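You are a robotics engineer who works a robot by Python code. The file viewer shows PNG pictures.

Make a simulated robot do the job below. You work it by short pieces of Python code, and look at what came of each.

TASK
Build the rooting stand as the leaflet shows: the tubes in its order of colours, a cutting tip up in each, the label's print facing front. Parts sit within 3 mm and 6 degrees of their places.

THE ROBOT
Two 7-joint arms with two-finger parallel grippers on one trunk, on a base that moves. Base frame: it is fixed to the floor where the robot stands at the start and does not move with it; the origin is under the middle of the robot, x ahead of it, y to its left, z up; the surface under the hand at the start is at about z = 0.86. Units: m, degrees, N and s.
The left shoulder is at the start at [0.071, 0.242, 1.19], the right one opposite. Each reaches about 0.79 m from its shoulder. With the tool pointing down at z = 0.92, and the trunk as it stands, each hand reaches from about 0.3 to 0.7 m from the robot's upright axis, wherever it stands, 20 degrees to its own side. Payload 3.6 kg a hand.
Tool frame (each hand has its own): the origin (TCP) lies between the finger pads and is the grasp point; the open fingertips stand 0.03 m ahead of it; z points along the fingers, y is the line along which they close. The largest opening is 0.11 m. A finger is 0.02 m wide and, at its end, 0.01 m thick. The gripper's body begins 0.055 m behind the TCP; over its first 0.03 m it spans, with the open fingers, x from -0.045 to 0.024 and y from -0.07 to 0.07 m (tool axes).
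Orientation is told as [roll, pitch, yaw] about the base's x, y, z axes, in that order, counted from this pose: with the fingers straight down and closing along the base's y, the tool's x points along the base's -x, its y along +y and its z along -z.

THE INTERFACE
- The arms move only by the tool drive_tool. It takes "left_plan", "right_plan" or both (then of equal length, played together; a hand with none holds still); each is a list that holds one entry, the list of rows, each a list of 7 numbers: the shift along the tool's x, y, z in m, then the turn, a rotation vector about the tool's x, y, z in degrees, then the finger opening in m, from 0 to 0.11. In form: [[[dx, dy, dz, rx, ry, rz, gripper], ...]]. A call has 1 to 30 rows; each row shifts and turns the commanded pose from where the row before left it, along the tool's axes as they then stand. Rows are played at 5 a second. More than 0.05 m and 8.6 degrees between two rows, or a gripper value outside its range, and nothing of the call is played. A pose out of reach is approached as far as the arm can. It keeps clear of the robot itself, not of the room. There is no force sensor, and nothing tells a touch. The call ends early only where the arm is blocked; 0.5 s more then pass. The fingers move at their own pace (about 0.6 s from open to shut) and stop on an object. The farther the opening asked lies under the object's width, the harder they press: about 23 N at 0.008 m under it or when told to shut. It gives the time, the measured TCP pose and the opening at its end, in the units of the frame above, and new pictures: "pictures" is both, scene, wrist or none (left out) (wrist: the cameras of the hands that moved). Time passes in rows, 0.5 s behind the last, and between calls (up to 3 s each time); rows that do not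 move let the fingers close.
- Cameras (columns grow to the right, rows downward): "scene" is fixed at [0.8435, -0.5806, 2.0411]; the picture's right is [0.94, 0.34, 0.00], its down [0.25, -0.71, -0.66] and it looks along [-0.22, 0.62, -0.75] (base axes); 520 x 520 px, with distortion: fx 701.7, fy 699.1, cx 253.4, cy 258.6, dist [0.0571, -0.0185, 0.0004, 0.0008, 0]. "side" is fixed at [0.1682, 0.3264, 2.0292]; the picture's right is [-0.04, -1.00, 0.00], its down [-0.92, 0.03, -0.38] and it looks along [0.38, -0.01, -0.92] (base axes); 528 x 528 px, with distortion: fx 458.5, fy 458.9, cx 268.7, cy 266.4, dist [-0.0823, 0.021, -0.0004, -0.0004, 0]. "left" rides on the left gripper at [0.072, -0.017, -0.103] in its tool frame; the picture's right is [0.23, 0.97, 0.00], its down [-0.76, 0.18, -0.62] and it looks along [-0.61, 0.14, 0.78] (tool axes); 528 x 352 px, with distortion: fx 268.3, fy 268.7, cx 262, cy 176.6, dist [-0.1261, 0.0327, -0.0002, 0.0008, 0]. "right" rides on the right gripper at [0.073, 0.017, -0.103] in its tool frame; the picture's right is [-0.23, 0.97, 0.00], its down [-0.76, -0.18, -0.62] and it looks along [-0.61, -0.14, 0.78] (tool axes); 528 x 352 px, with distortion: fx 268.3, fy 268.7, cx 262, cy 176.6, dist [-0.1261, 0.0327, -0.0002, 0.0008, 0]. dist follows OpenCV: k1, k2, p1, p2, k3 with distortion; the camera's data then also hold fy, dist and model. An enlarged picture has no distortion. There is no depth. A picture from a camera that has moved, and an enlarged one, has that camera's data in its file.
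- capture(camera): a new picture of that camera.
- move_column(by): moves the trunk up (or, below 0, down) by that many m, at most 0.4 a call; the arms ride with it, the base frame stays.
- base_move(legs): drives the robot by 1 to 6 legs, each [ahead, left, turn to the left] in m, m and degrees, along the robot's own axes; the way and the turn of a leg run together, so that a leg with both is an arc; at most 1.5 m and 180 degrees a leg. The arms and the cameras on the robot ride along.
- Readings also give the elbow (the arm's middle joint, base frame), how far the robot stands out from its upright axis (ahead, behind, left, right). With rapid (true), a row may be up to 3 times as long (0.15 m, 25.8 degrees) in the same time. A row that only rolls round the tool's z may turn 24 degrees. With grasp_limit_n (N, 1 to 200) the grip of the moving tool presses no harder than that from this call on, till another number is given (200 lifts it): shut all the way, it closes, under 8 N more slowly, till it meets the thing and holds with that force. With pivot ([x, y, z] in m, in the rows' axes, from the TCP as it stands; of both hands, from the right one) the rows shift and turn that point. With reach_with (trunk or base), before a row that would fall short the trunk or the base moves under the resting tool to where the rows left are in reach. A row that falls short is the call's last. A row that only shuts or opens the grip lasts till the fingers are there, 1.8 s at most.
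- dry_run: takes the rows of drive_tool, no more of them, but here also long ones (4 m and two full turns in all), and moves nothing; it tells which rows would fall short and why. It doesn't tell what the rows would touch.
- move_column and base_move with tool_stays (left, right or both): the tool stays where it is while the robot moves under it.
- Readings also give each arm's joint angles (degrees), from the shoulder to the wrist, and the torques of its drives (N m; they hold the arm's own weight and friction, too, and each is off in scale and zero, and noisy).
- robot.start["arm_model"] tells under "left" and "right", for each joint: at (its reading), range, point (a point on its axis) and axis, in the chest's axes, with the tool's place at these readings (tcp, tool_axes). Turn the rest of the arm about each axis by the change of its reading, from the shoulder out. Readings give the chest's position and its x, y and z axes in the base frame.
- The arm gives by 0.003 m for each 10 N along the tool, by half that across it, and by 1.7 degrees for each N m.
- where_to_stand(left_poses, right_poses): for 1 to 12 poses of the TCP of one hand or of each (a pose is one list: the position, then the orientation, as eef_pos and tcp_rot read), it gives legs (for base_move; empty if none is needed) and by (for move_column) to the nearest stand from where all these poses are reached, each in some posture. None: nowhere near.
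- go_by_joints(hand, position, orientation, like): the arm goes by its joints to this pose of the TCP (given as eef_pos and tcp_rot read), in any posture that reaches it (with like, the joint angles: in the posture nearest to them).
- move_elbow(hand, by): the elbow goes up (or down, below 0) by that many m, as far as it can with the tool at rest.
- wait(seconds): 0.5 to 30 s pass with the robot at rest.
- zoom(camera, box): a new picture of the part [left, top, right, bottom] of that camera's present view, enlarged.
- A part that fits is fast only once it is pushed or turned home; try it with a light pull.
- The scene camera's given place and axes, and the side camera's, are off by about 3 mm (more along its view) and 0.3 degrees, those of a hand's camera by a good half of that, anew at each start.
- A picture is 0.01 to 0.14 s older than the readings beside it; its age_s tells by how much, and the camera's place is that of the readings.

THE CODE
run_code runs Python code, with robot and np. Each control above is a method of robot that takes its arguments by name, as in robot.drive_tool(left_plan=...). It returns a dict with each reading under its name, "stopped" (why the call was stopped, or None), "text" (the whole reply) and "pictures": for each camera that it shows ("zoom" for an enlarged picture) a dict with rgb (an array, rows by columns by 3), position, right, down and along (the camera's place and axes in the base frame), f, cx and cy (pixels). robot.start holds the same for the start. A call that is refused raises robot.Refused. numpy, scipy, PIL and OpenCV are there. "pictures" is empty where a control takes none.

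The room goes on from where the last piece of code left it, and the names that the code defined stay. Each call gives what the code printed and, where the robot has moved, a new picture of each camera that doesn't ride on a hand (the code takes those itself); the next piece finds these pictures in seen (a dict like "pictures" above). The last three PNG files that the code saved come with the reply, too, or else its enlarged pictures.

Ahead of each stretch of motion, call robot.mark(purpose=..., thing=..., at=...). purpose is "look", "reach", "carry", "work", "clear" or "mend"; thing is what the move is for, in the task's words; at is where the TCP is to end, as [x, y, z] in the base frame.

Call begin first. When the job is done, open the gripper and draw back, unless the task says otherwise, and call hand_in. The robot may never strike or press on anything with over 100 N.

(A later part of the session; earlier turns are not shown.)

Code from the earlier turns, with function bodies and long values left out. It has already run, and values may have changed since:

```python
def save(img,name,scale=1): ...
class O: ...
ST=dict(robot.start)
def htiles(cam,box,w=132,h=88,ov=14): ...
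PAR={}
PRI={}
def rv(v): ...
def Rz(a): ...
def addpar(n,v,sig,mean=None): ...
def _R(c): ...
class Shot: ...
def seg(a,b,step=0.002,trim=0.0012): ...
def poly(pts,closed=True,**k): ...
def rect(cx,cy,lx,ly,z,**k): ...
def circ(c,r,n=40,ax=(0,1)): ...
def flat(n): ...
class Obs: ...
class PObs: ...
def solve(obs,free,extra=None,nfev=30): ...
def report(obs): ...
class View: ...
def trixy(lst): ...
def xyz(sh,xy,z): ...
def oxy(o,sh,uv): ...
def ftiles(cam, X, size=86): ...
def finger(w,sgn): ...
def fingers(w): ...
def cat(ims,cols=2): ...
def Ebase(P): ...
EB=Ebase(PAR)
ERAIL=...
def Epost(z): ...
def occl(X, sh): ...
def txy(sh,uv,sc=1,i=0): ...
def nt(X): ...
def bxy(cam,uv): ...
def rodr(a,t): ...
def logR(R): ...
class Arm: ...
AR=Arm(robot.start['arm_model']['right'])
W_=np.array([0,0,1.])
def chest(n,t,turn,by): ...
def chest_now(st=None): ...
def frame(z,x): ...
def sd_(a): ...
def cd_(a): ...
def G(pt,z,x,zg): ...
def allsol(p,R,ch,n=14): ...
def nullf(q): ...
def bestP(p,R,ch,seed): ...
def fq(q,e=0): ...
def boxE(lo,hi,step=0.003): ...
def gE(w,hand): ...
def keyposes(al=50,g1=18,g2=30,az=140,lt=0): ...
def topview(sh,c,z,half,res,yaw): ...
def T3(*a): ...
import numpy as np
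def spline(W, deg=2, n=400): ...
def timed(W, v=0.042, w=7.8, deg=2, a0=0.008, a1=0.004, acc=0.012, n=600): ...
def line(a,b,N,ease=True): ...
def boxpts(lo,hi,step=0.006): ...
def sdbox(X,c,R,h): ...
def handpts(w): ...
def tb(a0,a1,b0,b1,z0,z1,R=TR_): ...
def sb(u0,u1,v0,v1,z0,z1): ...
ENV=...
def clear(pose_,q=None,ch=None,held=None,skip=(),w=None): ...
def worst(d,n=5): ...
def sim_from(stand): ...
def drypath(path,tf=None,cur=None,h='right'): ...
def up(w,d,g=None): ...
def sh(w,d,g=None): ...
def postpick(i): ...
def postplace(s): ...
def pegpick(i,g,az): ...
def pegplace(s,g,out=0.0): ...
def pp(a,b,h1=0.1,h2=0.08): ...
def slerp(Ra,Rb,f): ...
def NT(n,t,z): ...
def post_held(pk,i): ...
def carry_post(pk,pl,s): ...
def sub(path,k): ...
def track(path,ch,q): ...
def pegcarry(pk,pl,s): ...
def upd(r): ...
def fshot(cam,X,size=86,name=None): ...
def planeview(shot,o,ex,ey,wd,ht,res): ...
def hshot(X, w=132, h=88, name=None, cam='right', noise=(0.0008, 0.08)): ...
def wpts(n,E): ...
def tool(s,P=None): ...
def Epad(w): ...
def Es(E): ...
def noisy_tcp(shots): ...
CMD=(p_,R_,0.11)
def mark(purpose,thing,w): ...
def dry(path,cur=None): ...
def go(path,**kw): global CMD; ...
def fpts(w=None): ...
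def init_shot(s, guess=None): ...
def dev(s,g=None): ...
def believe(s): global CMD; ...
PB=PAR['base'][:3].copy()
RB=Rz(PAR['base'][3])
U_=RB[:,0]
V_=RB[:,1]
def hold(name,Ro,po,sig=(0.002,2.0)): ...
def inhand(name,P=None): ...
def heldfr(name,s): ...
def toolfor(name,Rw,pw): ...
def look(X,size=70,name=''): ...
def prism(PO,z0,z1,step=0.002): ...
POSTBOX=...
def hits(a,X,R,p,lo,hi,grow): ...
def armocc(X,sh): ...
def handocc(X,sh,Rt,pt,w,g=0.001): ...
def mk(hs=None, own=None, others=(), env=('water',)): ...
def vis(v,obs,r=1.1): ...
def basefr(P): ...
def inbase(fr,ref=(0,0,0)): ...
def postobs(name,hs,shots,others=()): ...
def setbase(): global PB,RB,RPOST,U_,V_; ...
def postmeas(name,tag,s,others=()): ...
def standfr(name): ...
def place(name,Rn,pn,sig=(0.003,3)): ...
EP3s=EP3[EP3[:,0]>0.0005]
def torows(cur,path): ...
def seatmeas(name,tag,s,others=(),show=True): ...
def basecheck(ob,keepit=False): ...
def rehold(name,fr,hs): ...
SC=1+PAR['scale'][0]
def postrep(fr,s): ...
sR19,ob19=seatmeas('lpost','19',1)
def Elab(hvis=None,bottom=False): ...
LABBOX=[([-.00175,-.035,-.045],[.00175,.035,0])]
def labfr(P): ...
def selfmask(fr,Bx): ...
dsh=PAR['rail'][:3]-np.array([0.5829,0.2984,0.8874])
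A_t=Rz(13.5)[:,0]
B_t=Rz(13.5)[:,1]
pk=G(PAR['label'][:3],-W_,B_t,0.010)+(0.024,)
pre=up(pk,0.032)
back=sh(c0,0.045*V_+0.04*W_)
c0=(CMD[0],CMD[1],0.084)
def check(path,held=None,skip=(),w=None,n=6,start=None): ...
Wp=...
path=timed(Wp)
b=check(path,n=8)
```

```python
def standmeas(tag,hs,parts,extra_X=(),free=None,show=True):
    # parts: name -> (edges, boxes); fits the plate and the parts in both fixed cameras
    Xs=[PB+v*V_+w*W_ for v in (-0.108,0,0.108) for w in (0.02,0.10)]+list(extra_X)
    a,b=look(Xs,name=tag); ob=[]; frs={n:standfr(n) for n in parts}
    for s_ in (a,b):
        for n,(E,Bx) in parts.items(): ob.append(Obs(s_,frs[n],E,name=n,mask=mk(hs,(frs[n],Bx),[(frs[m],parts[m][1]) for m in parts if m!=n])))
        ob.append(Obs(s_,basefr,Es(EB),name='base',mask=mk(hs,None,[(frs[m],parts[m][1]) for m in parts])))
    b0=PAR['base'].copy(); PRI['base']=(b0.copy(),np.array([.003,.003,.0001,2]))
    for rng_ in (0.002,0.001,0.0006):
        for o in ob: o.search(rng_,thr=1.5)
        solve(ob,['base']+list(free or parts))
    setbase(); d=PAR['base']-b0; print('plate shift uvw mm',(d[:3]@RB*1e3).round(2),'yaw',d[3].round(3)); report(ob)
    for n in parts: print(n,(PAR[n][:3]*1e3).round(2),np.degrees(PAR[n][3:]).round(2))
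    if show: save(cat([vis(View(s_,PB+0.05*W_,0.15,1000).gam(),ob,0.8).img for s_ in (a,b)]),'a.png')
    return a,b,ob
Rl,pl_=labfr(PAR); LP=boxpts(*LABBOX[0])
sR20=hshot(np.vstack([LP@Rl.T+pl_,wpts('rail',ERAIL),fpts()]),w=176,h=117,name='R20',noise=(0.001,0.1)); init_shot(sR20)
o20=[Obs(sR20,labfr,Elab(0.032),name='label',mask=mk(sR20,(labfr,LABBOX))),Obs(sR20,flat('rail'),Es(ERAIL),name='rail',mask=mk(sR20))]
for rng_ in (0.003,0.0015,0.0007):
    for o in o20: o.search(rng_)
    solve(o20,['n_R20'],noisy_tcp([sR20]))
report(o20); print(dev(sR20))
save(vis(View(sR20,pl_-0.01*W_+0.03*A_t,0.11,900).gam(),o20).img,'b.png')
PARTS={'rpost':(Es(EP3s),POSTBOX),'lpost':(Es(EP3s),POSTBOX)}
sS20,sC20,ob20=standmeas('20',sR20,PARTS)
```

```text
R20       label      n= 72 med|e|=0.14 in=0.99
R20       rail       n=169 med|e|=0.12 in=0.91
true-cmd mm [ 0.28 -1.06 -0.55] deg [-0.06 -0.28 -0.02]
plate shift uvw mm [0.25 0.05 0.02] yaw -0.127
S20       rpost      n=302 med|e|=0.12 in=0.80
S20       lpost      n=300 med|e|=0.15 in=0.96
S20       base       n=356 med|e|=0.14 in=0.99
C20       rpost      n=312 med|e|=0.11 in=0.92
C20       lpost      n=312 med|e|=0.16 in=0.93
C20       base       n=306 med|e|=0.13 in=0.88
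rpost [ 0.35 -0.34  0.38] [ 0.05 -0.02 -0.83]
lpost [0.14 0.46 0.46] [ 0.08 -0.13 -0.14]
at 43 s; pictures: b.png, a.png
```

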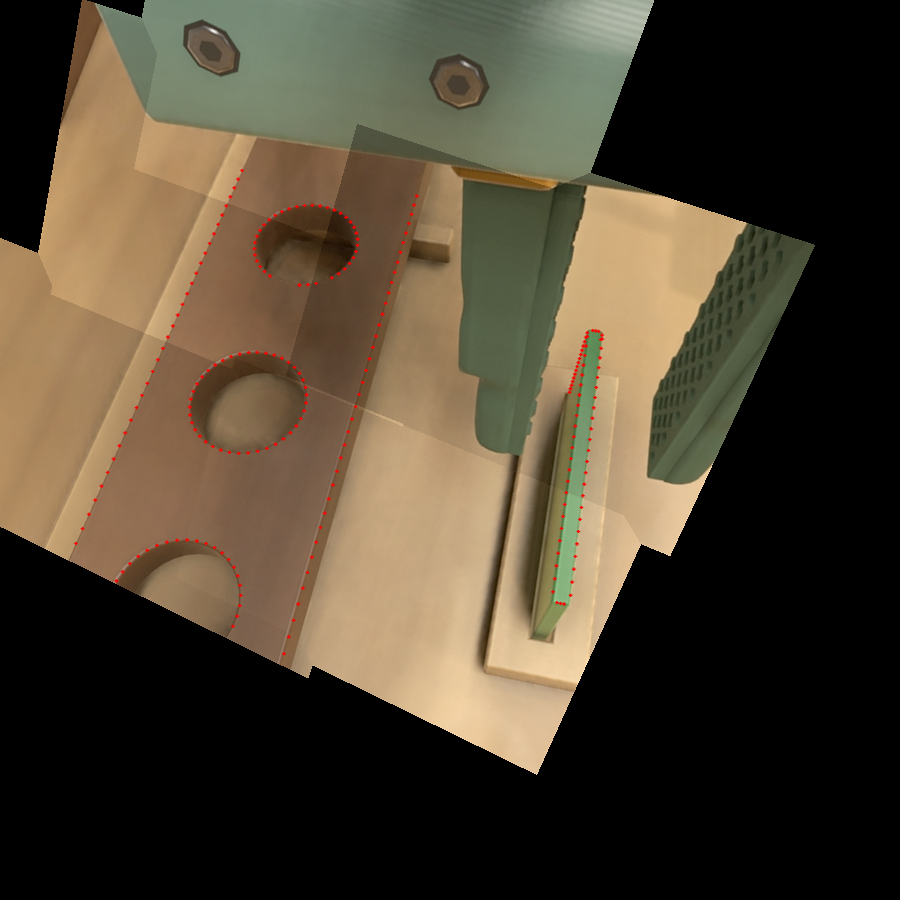

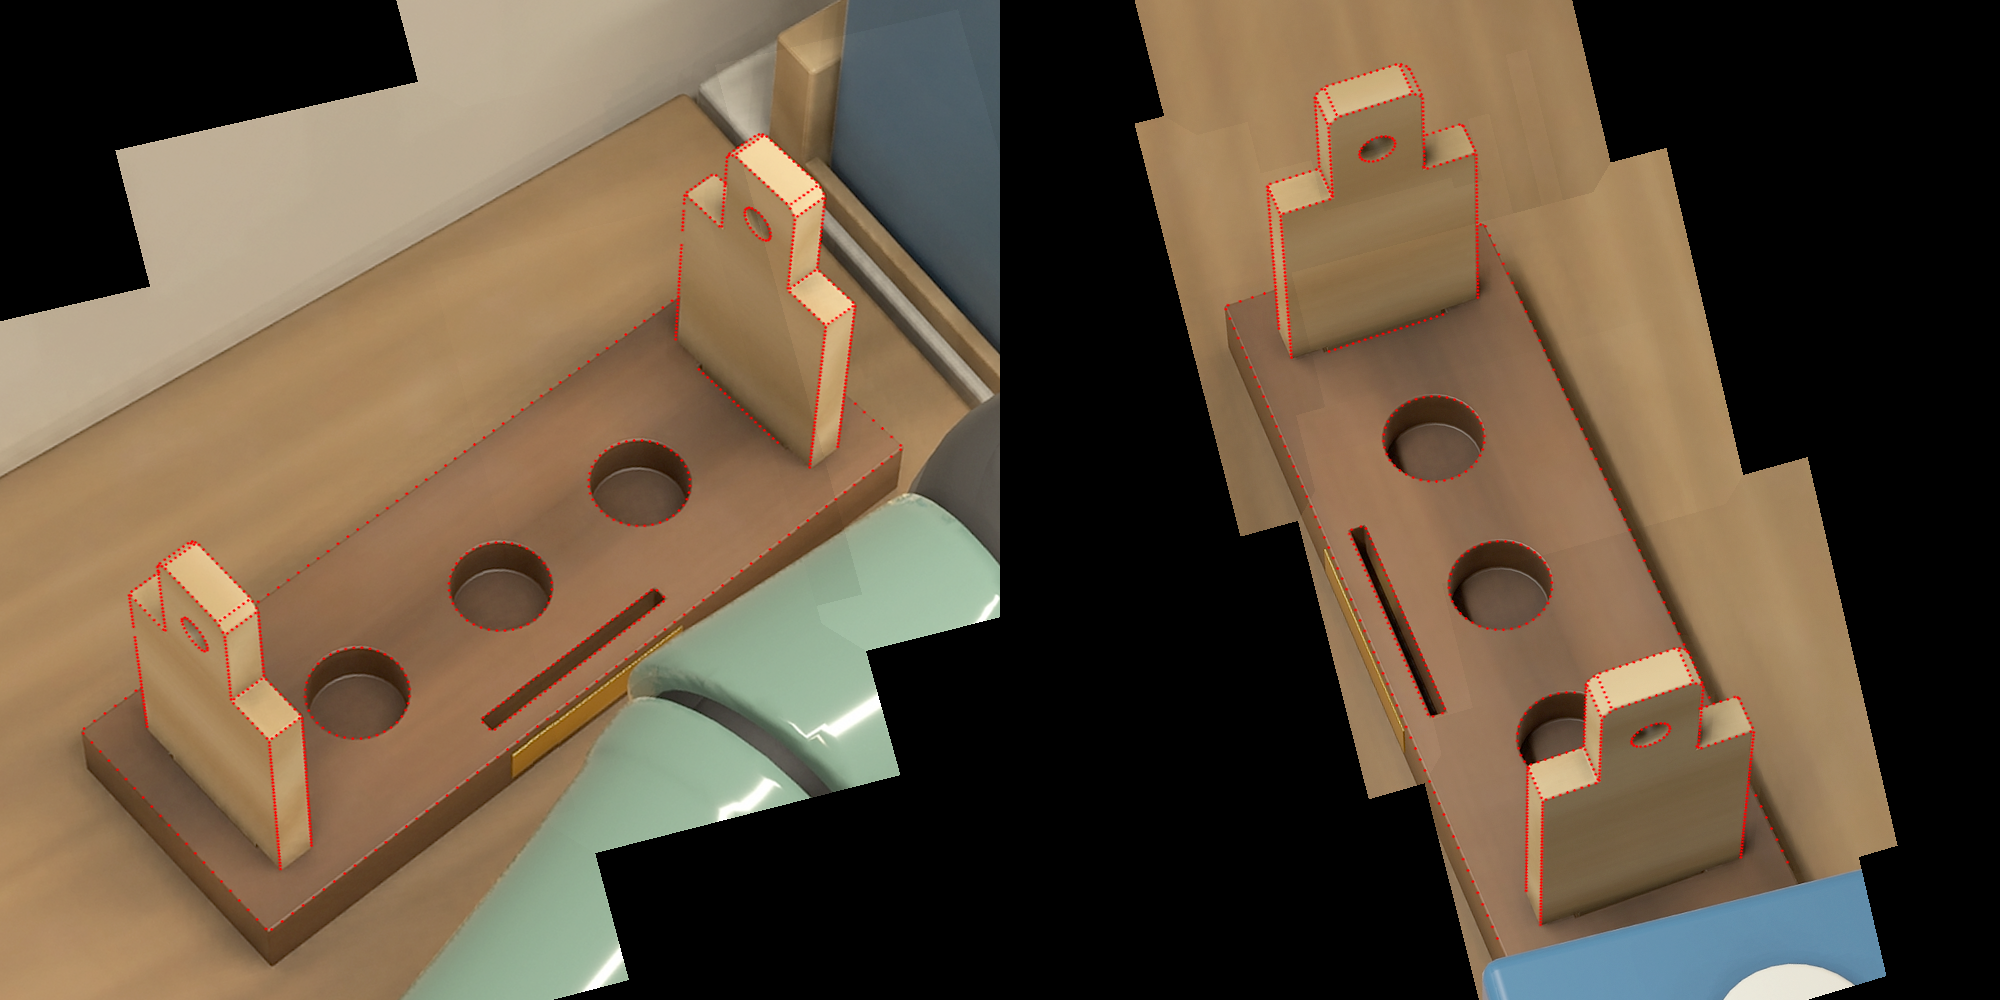

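```python
believe(sR20)
pk=G(PAR['label'][:3],-W_,B_t,0.010)+(0.024,)
path=line(CMD,(pk[0],pk[1],0.016),4)+[(pk[0],pk[1],0.016),(pk[0],pk[1],0.0)]
check(path[:5]); go(path)
sR21=hshot(np.vstack([LP@Rl.T+pl_,wpts('rail',ERAIL)]),w=176,h=117,name='R21',noise=(0.001,0.1)); init_shot(sR21)
hold('hl',pk[1].T@Rz(13.5),pk[1].T@(pl_-pk[0]),sig=(0.002,0.5))
fr=heldfr('hl',sR21)
o21=[Obs(sR21,fr,Elab(0.032),name='label',mask=mk(sR21,(fr,LABBOX))),Obs(sR21,flat('rail'),Es(ERAIL),name='rail',mask=mk(sR21))]
for rng_ in (0.002,0.001,0.0006):
    for o in o21: o.search(rng_)
    solve(o21,['n_R21','hl'],noisy_tcp([sR21]))
report(o21); print(dev(sR21)); print(PAR['hl'][:3]*1e3,np.degrees(PAR['hl'][3:]))
save(vis(View(sR21,pl_-0.01*W_,0.06,900).gam(),o21).img,'a.png')
```

```text
rows 5 | clear: finger/label 6@3, finger/holder 15@3, finger/tray 28@3, finger/table 34@3, finger/rail 43@3, body/label 65@3
   joints: min margin 34 (J4, row 0), max err 0.0000, end [  91   65  -94  108 -126   97  -10] m=35
t=44.2 stopped=None w=0.0033 reading-cmd mm [-1.3  0.5 -0.6] deg [ 0.12 -0.07  0.1 ] q [89.9, 64.8, -92.2, 108.6, -126.7, 98.0, -10.5] tau [11.39, 1.47, 6.49, 0.88, -0.11, -0.16, -0.02] chest z 1.1886
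R21       label      n= 51 med|e|=0.06 in=0.96
R21       rail       n=136 med|e|=0.15 in=0.93
true-cmd mm [-1.07 -0.17 -0.2 ] deg [ 0.13 -0.04  0.07]
[-1.0503 -0.472  -0.4495] [-0.2653 -0.0551  0.6529]
at 44 s; pictures: scene, side, a.png
```

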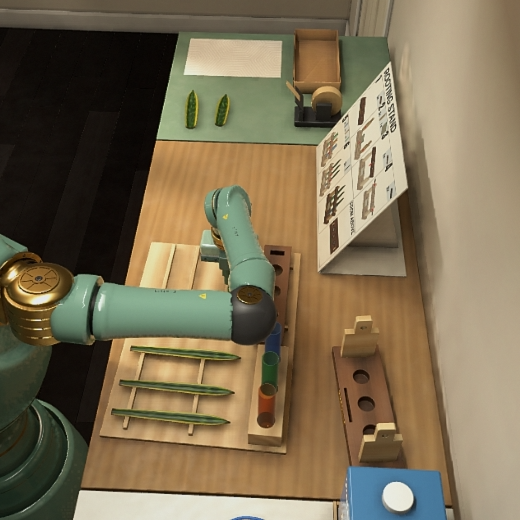

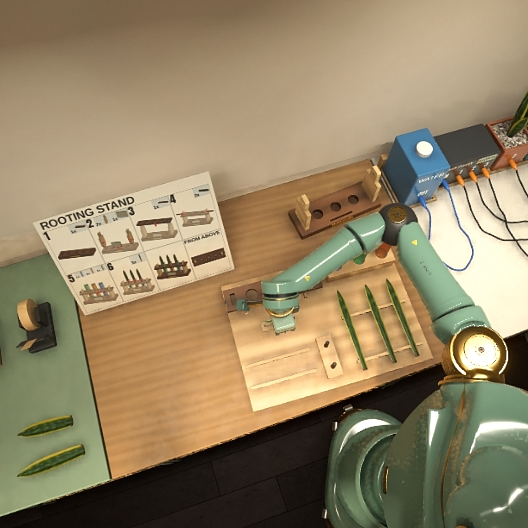

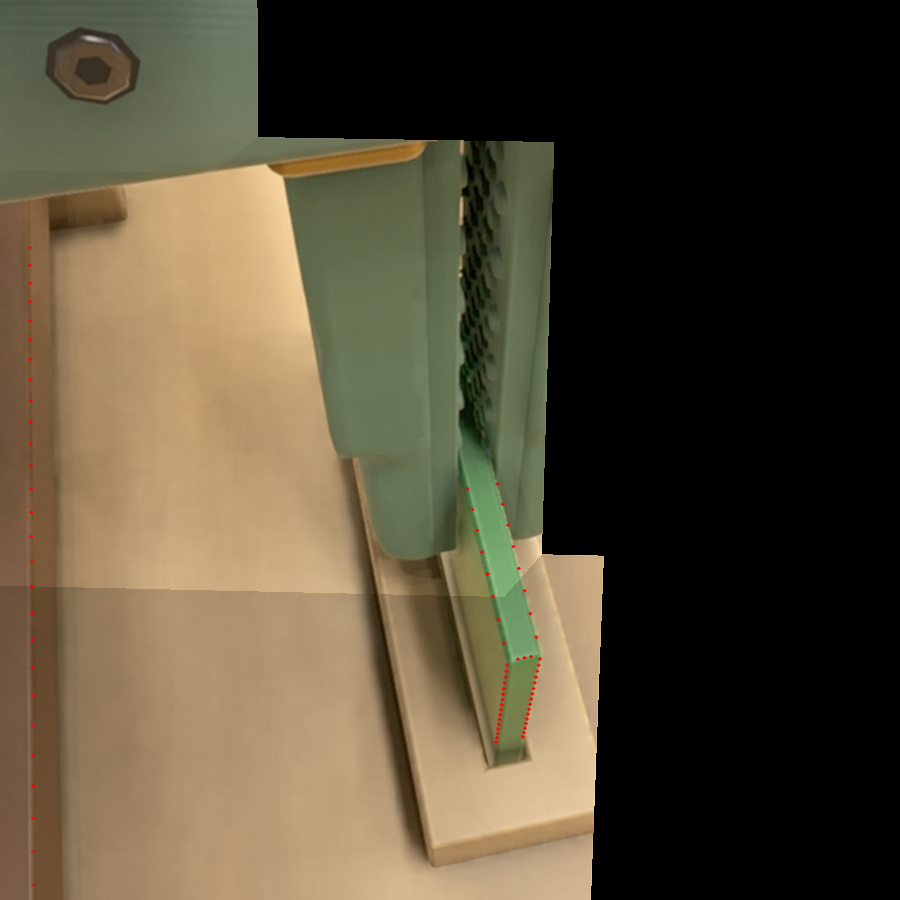

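```python
PRI['hl']=(np.zeros(6),np.array([0.002,0.0004,0.002,np.radians(0.3),np.radians(1.0),np.radians(0.3)]))
solve(o21,['n_R21','hl'],noisy_tcp([sR21])); print(PAR['hl'][:3]*1e3,np.degrees(PAR['hl'][3:]))
believe(sR21)
def labplace(w): return toolfor('hl',RB,PB-0.0345*SC*U_+(w+PAR['labdim'][2])*W_)+(0.0,)
hv=labplace(0.008); Ro,po=inhand('hl')
Wp=[CMD,up(CMD,0.045),(NT(0.60,0.09,1.07),slerp(CMD[1],hv[1],0.3),0.0),(hv[0]+0.135*W_-0.02*U_,hv[1],0.0),up(hv,0.04),hv]
path=timed(Wp,a0=0.006,a1=0.003)
check(path+[labplace(-0.012)],held=LP@Ro.T+po,skip=('label','holder','tray','table','plate'),w=0.0035,n=10); print(dry(path+[labplace(-0.012)]))
```

```text
[-0.9736 -0.2487 -1.2053] [-0.145  -0.4635  0.3146]
rows 20 | clear: held/blue 16@8, cam/lpostt 25@19, finger/blue 40@9, finger/rail 51@0, held/green 57@10, held/rail 58@2, cam/lpost 59@19, arm/orange 87@19, arm/blue 93@0, arm/green 96@19
   joints: min margin 26 (J5, row 11), max err 0.0000, end [  88   96  -95   78 -112   90  -80] m=50
every row is in reach
at 44 s; pictures: scene, side
```

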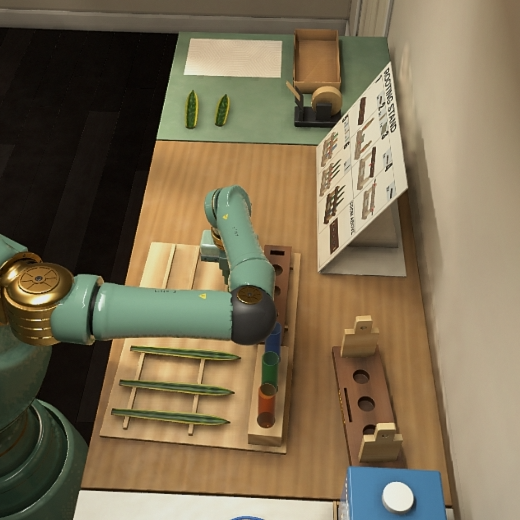

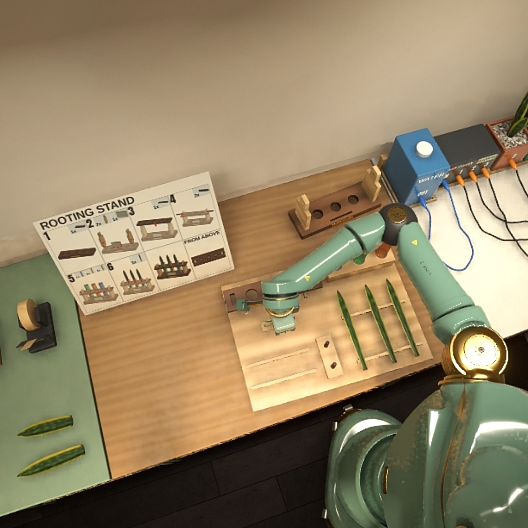

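```python
hv=labplace(0.009)
Wp=[CMD,up(CMD,0.012),up(CMD,0.05),(NT(0.60,0.09,1.085),slerp(CMD[1],hv[1],0.3),0.0),(hv[0]+0.15*W_-0.015*U_,hv[1],0.0),up(hv,0.04),hv]
path=timed(Wp,a0=0.006,a1=0.003)
check(path,held=LP@Ro.T+po,skip=('label','holder','tray','table'),w=0.0035,n=6)
mark('carry','label',labplace(-0.012)); go(path); ENV.pop('label')
XL=PB-0.0345*U_
POSTS=[(standfr('rpost'),POSTBOX),(standfr('lpost'),POSTBOX)]
def labshots(tag):
    a,b=look([XL+0.02*W_+0.02*V_,XL+0.02*W_-0.03*V_],name=tag); Ro,po=inhand('hl')
    h=hshot(np.vstack([wpts('base',EB),(LP@Ro.T+po)@CMD[1].T+CMD[0]]),w=132,h=88,name='R'+tag,noise=(0.001,0.1)); init_shot(h); return h,b,a
sh22=labshots('22'); fr=heldfr('hl',sh22[0])
save(cat([View(s_,XL+0.025*W_,0.06,700).gam().model(fr,Elab(bottom=True),r=0.8).model(basefr,Es(EB),(0,0,255),0.8).img for s_ in sh22]),'a.png')
```

```text
rows 20 | clear: held/plate 9@19, held/blue 29@9, finger/plate 33@19, cam/lpostt 42@19, finger/rail 51@0, held/rail 59@0
   joints: min margin 21 (J5, row 11), max err 0.0000, end [  91   97  -93   79 -115   96  -82] m=48
t=48.6 stopped=None w=0.0033 reading-cmd mm [ 1.2  1.9 -1.9] deg [ 0.12  0.33 -0.14] q [112.0, 97.2, -110.9, 78.5, -119.7, 98.8, -83.3] tau [4.87, -4.23, 6.68, -0.41, -0.24, -0.18, -0.01] chest z 1.1888
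at 49 s; pictures: scene, side, a.png
```

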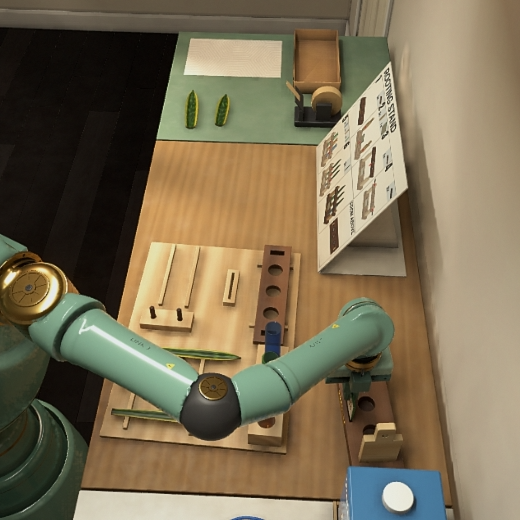

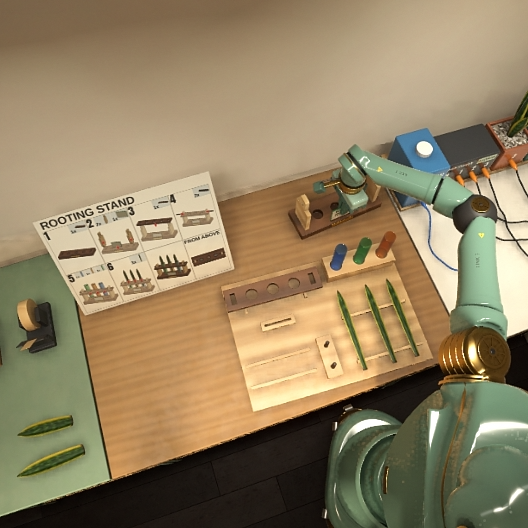

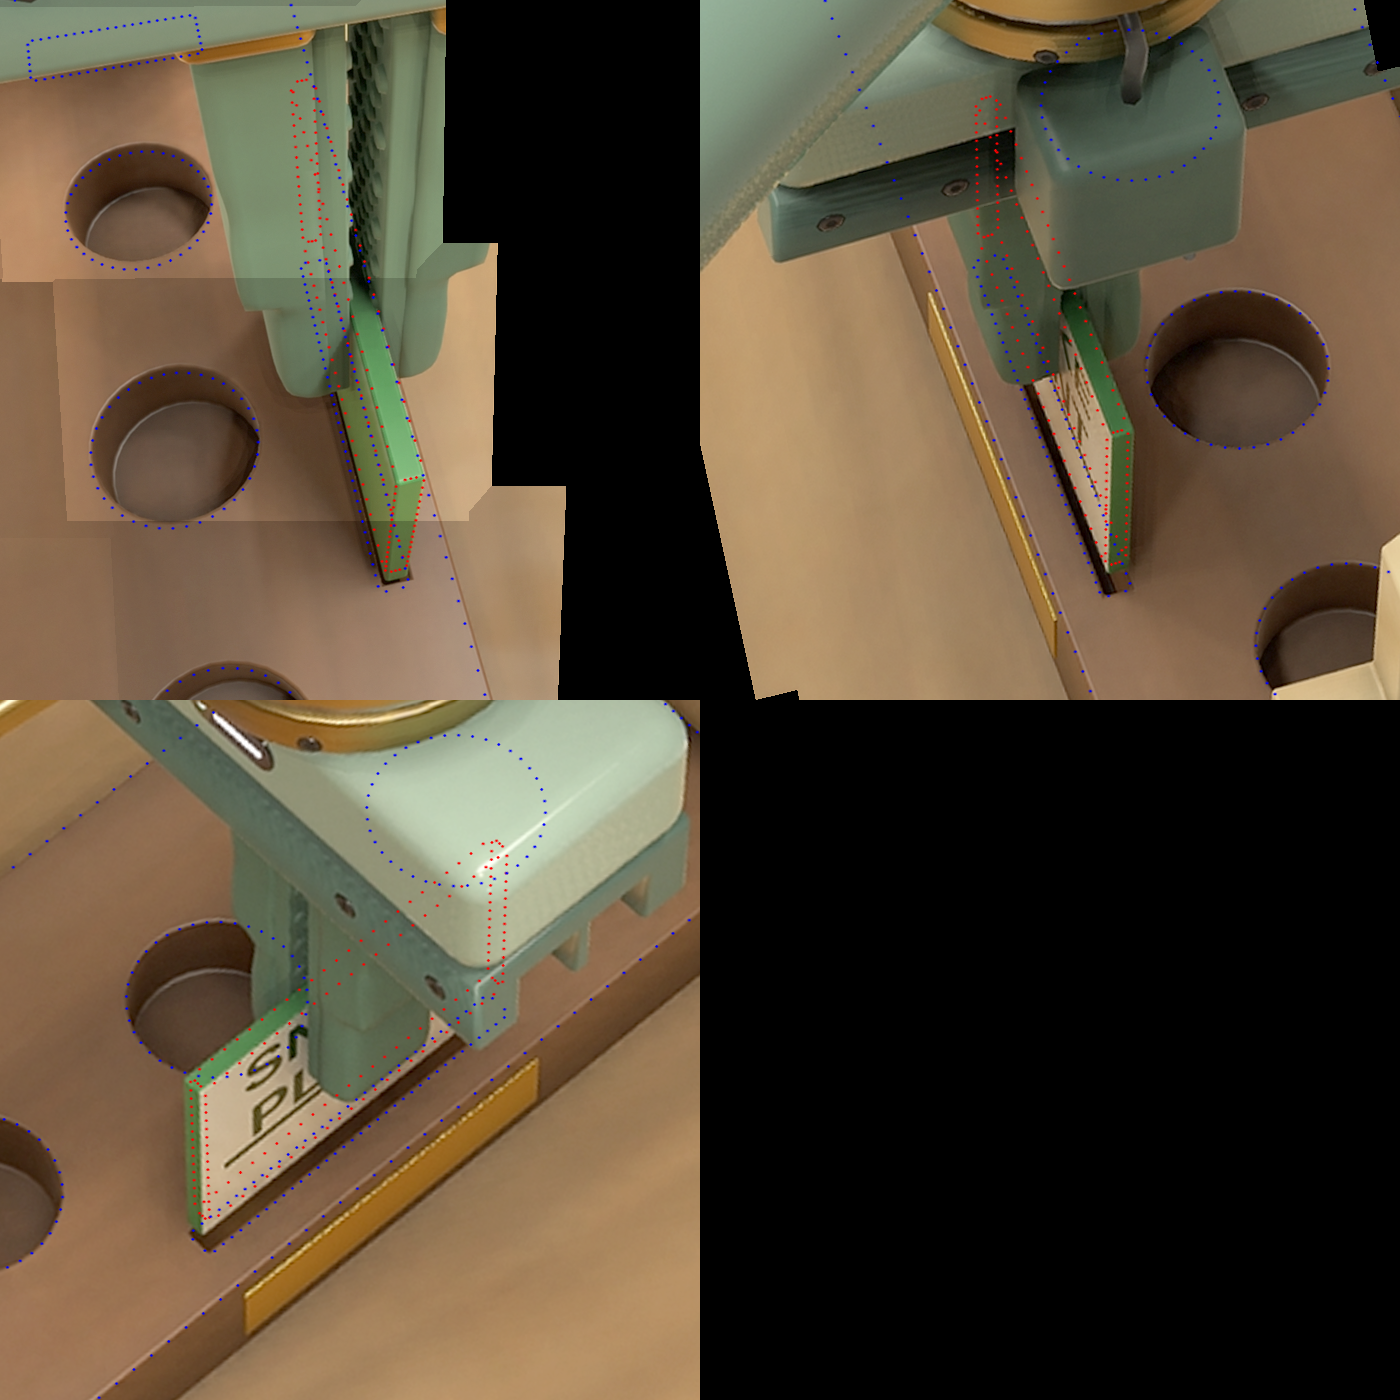

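```python
PAR['labdim'][2]=0.048; PRI['labdim']=(PAR['labdim'].copy(),np.array([0.0002,0.0001,0.001])); LABBOX=[([-.00185,-.0347,-.048],[.00185,.0347,0])]; LP=boxpts(*LABBOX[0])
def labmeas(shs,hvis=None):
    h=shs[0]; fr=heldfr('hl',h); ob=[]; obb=[]
    for s_ in shs:
        ob.append(Obs(s_,fr,Elab(hvis,bottom=hvis is None),name='label',mask=mk(h,(fr,LABBOX),POSTS)))
        obb.append(Obs(s_,basefr,Es(EB),name='base',mask=mk(h,None,POSTS+[(fr,LABBOX)])))
    for rng_ in (0.003,0.0015,0.0007):
        obb[0].search(rng_,thr=1.5); solve(obb[:1],[h.key],noisy_tcp([h]))
    for rng_ in (0.0012,0.0008,0.0005):
        for o in ob+obb: o.search(rng_,thr=1.5)
        solve(ob+obb,[h.key,'hl']+(['labdim'] if hvis is None else []),noisy_tcp([h]))
    report(ob+obb); print(dev(h),'| in hand',PAR['hl'][:3]*1e3,np.degrees(PAR['hl'][3:]),PAR['labdim'])
    R,p=inbase(fr,(0,0,-PAR['labdim'][2])); print('label foot uvw',((p-[-0.0345*SC,0,0])*1e3).round(2),'tilt',np.degrees(logR(R)).round(2))
    save(cat([vis(View(s_,XL+0.018*W_+d*V_,0.035,700).gam(),ob+obb,0.9).img for s_,d in zip(shs,(0.025,-0.025,0.025))]),'a.png')
    return ob+obb
ob22=labmeas(sh22)
```

```text
R22       label      n= 58 med|e|=0.09 in=0.91
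C22       label      n= 68 med|e|=0.05 in=1.00
S22       label      n= 74 med|e|=0.04 in=1.00
R22       base       n=143 med|e|=0.08 in=0.99
C22       base       n=116 med|e|=0.17 in=0.83
S22       base       n=163 med|e|=0.07 in=1.00
true-cmd mm [ 0.61  0.78 -1.28] deg [ 0.16  0.32 -0.12] | in hand [-0.9792 -0.0121 -0.6754] [-0.0567  0.0782  0.0567] [0.0694 0.0038 0.0478]
label foot uvw [0.81 1.11 4.43] tilt [0.82 0.32 0.14]
at 49 s; pictures: a.png
```

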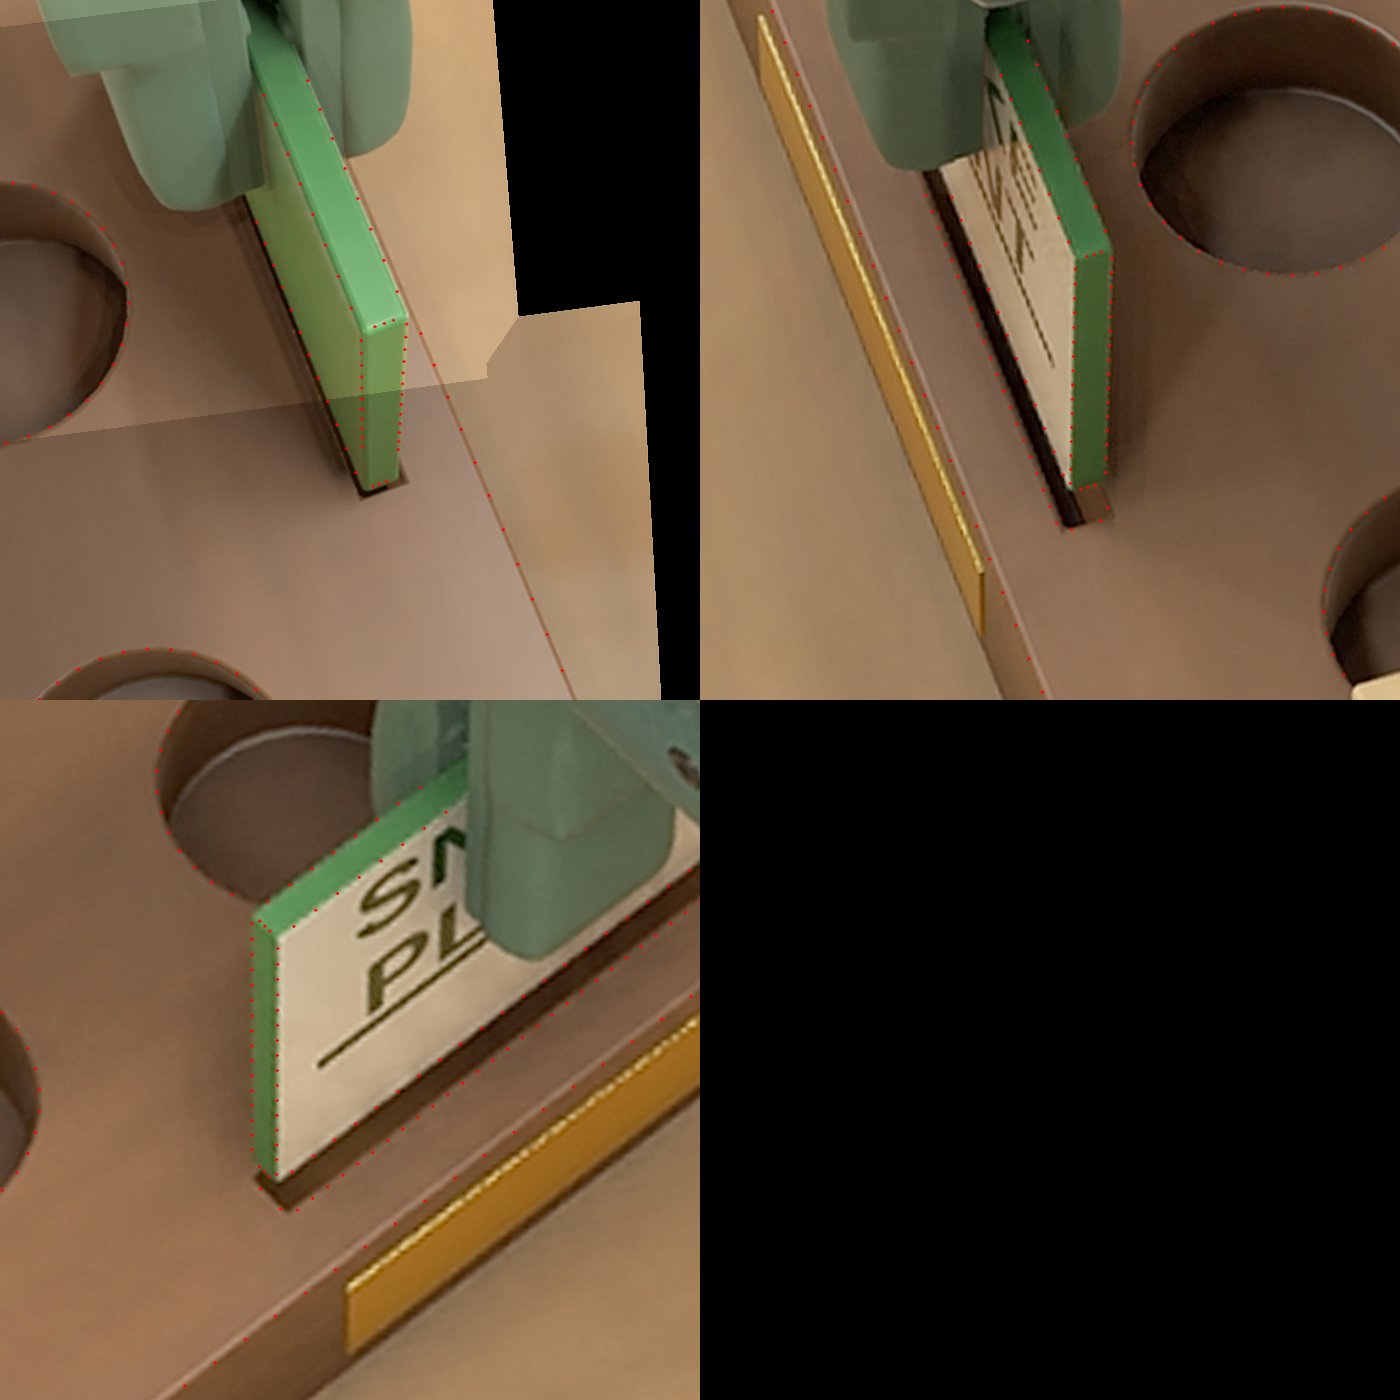

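```python
believe(sh22[0])
go(line(CMD,labplace(0.0018),2))
sh23=labshots('23'); ob23=labmeas(sh23)
```

```text
t=49.3 stopped=None w=0.0033 reading-cmd mm [-0.6 -0.4 -1. ] deg [-0.1  -0.32  0.22] q [111.6, 97.6, -110.9, 79.5, -120.6, 98.4, -82.1] tau [4.37, -3.52, 6.85, 0.32, -0.19, -0.28, 0.01] chest z 1.1887
R23       label      n= 58 med|e|=0.07 in=0.95
C23       label      n= 69 med|e|=0.07 in=0.97
S23       label      n= 72 med|e|=0.04 in=1.00
R23       base       n=164 med|e|=0.08 in=0.99
C23       base       n= 92 med|e|=0.16 in=0.97
S23       base       n=161 med|e|=0.06 in=1.00
true-cmd mm [-0.17 -1.06 -0.31] deg [-0.02 -0.24  0.14] | in hand [-0.8173  0.018  -1.0029] [-0.0472  0.0665  0.1158] [0.0694 0.0037 0.0479]
label foot uvw [-0.33 -0.87  1.67] tilt [-0.12 -0.2   0.08]
at 49 s; pictures: scene, side, a.png
```

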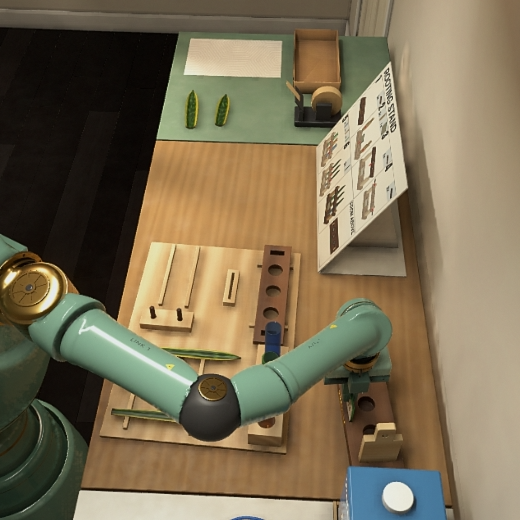

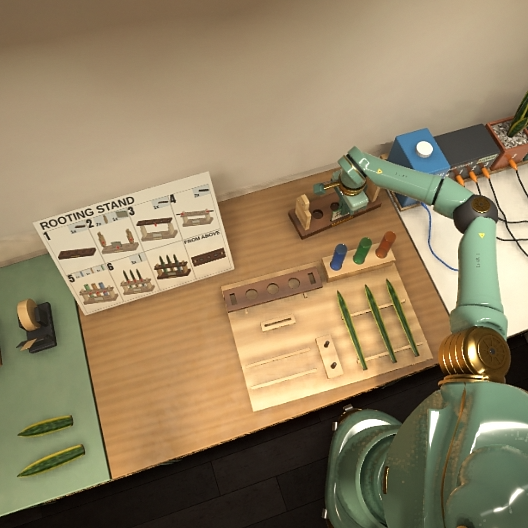

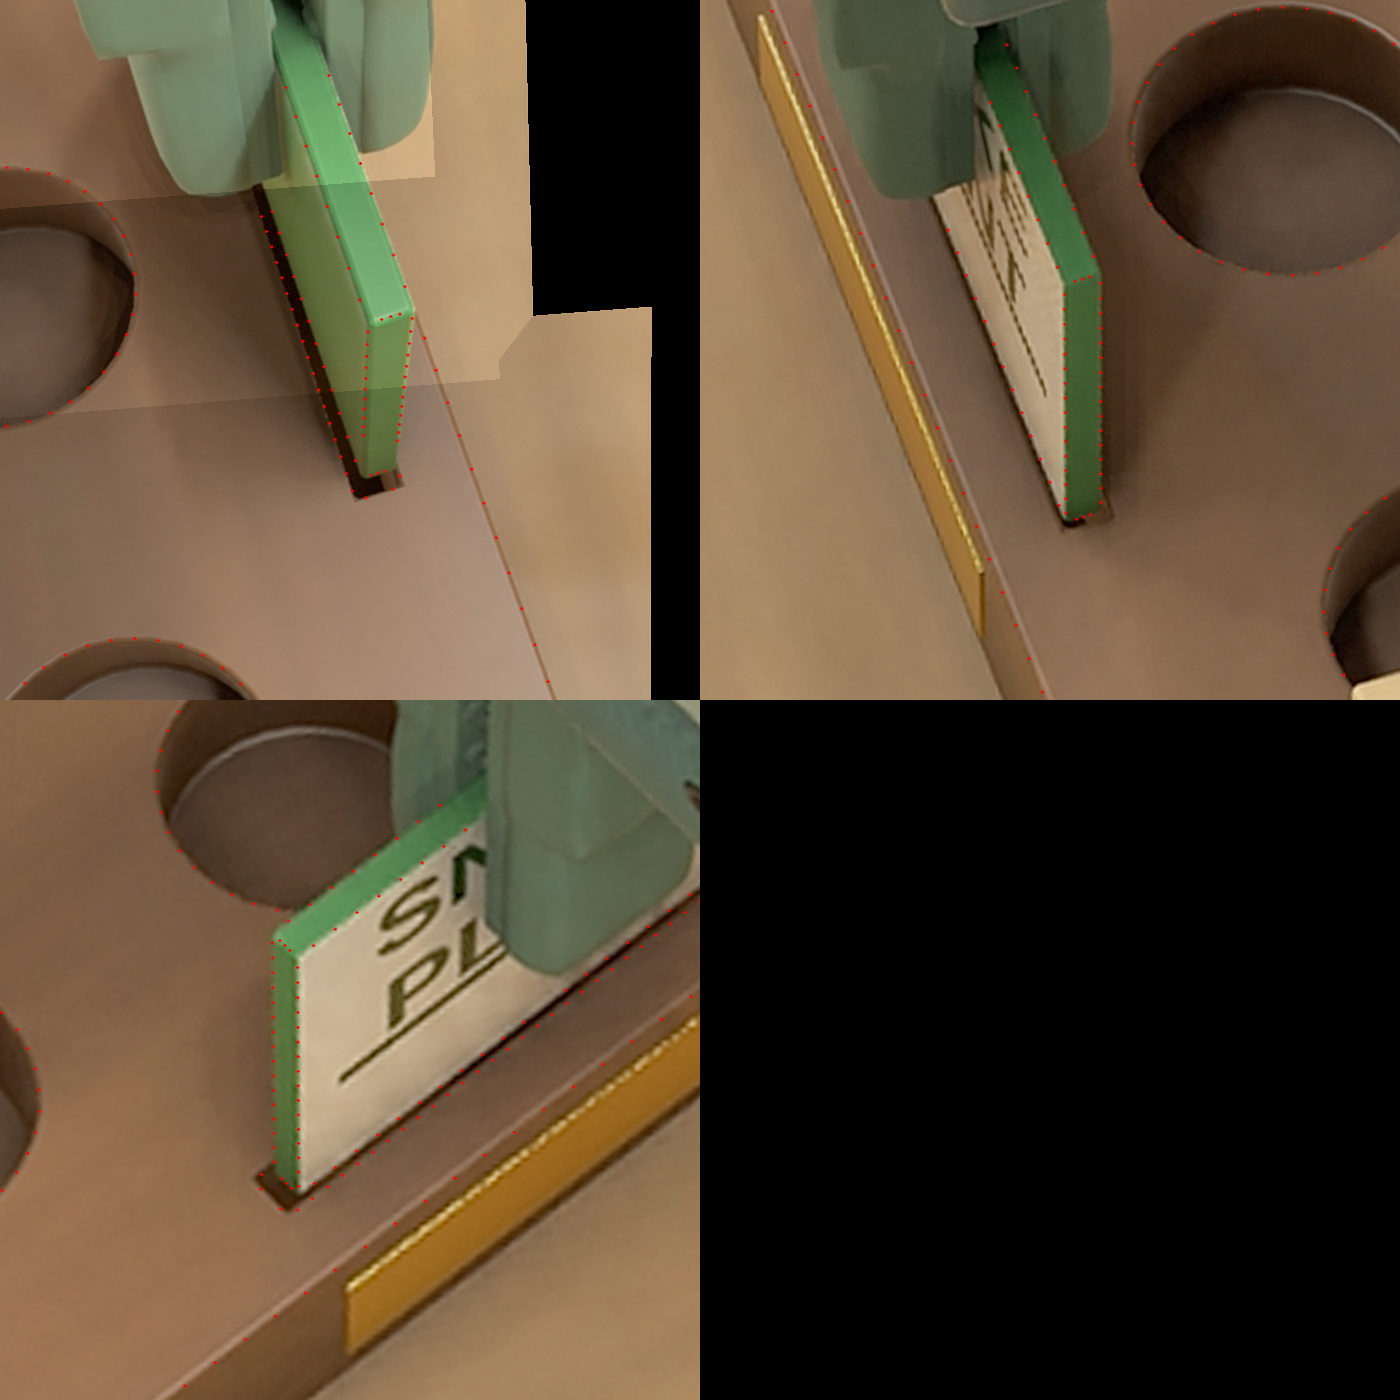

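```python
believe(sh23[0])
adj=-0.00015*U_-0.0003*V_
go([sh(labplace(0.001),adj),sh(labplace(-0.001),adj),sh(labplace(-0.003),adj)])
sh24=labshots('24'); ob24=labmeas(sh24,0.042)
```

```text
t=50.1 stopped=None w=0.0033 reading-cmd mm [1.4 1.  0.4] deg [-0.18  0.09 -0.04] q [111.2, 97.0, -111.5, 78.8, -119.6, 97.6, -82.1] tau [4.11, -3.32, 6.04, 0.45, 0.12, 0.13, -0.04] chest z 1.1888
R24       label      n= 45 med|e|=0.14 in=0.82
C24       label      n= 53 med|e|=0.06 in=0.96
S24       label      n= 52 med|e|=0.03 in=1.00
R24       base       n=159 med|e|=0.05 in=0.94
C24       base       n=109 med|e|=0.18 in=0.80
S24       base       n=164 med|e|=0.07 in=0.84
true-cmd mm [0.18 0.43 0.83] deg [-0.12  0.15 -0.05] | in hand [-0.9113 -0.0271 -1.1711] [-0.0356 -0.0393  0.0288] [0.0694 0.0037 0.0479]
label foot uvw [-0.05 -0.19 -2.  ] tilt [-0.16  0.2   0.04]
at 50 s; pictures: scene, side, a.png
```

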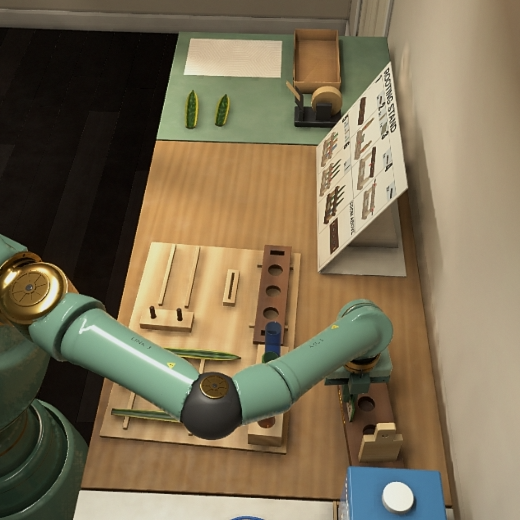

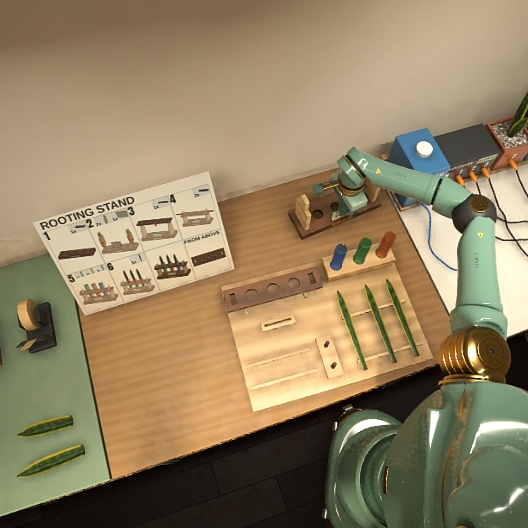

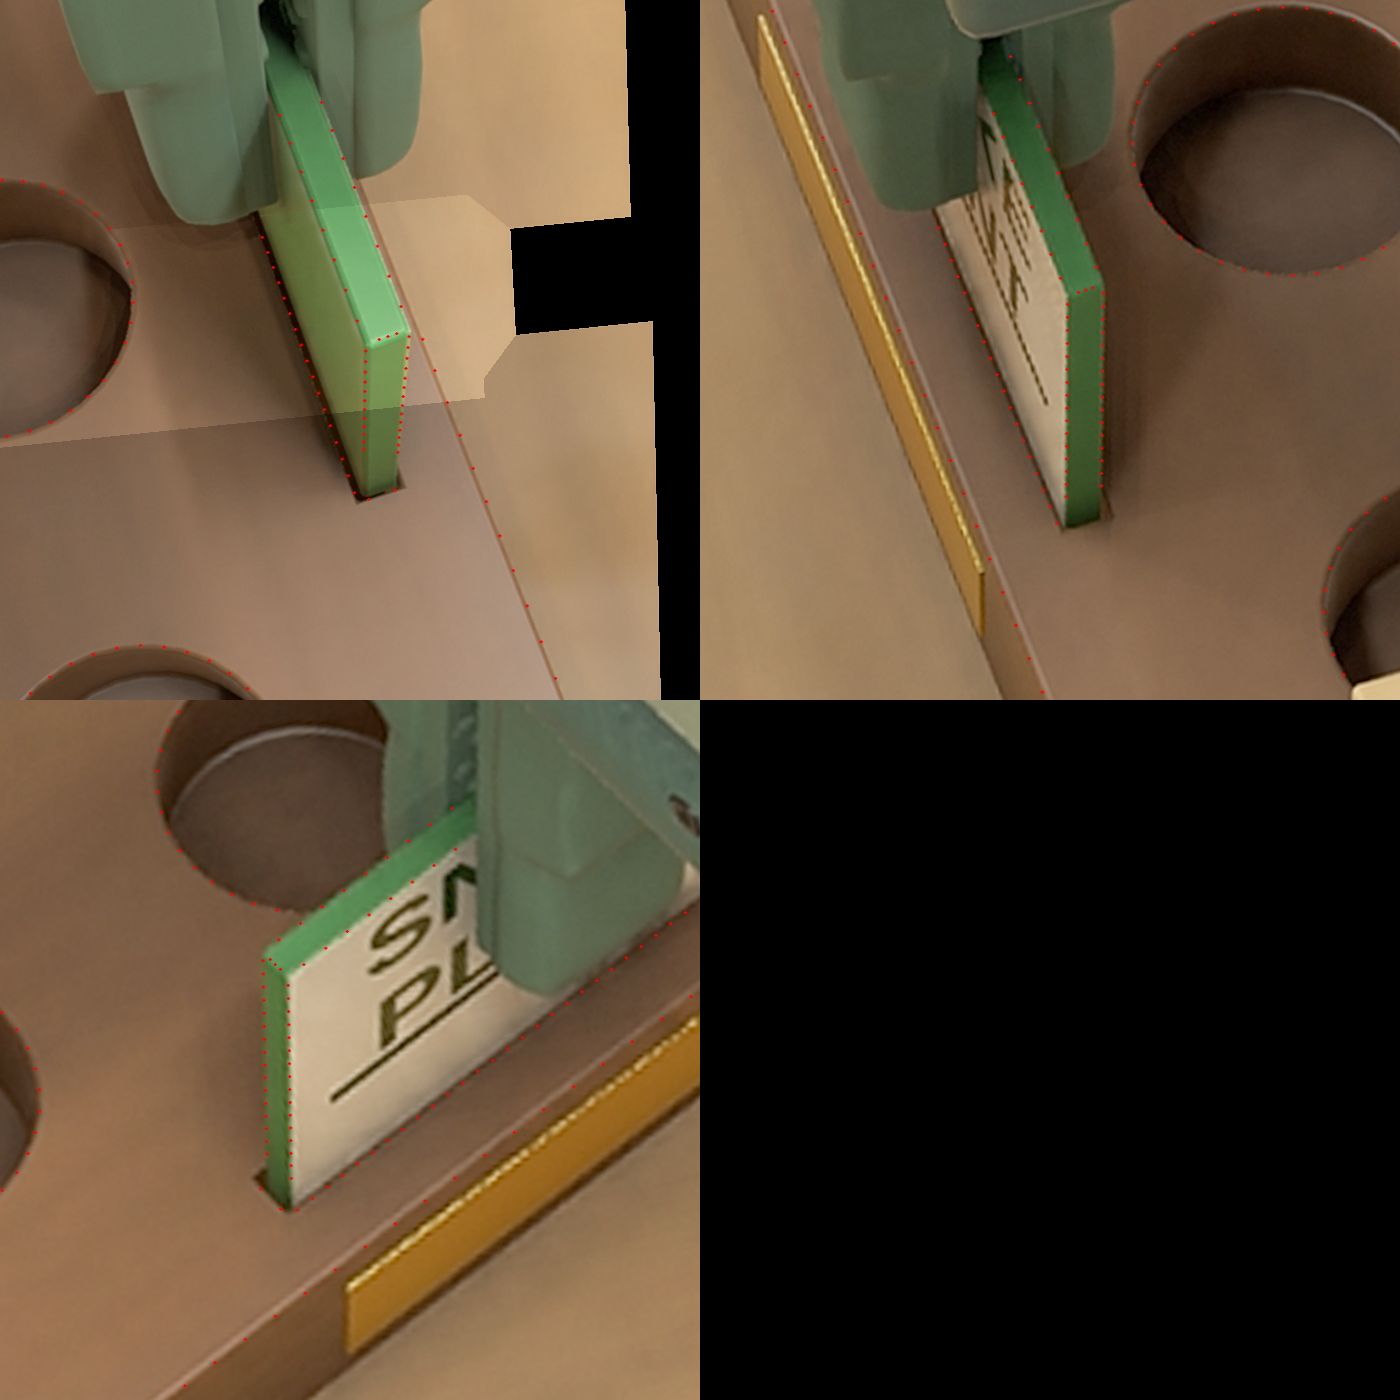

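```python
ims=[]
for s_ in (sC20,):
    v=View(s_,XL+0.03*V_-0.005*W_,0.014,800).gam(0.45)
    for d,col in ((0.010,(255,0,0)),(0.012,(0,255,0)),(0.014,(0,0,255)),(0.016,(255,255,0))): v.model(basefr,seg([-0.037,0.0356,-d],[-0.032,0.0356,-d],0.0008,0),col,1.2)
    ims.append(v.img)
v=View(sC20,PB+[0,0,-0.005],0.022,800).gam(0.6)
for d,col in ((0.012,(0,255,0)),(0.014,(0,0,255)),(0.016,(255,255,0)),(0.018,(255,0,0))): v.model(basefr,circ([0,0,-d],0.016,60),col,1.2)
ims.append(v.img); save(cat(ims),'a.png')
```

```text
at 50 s; pictures: a.png
```

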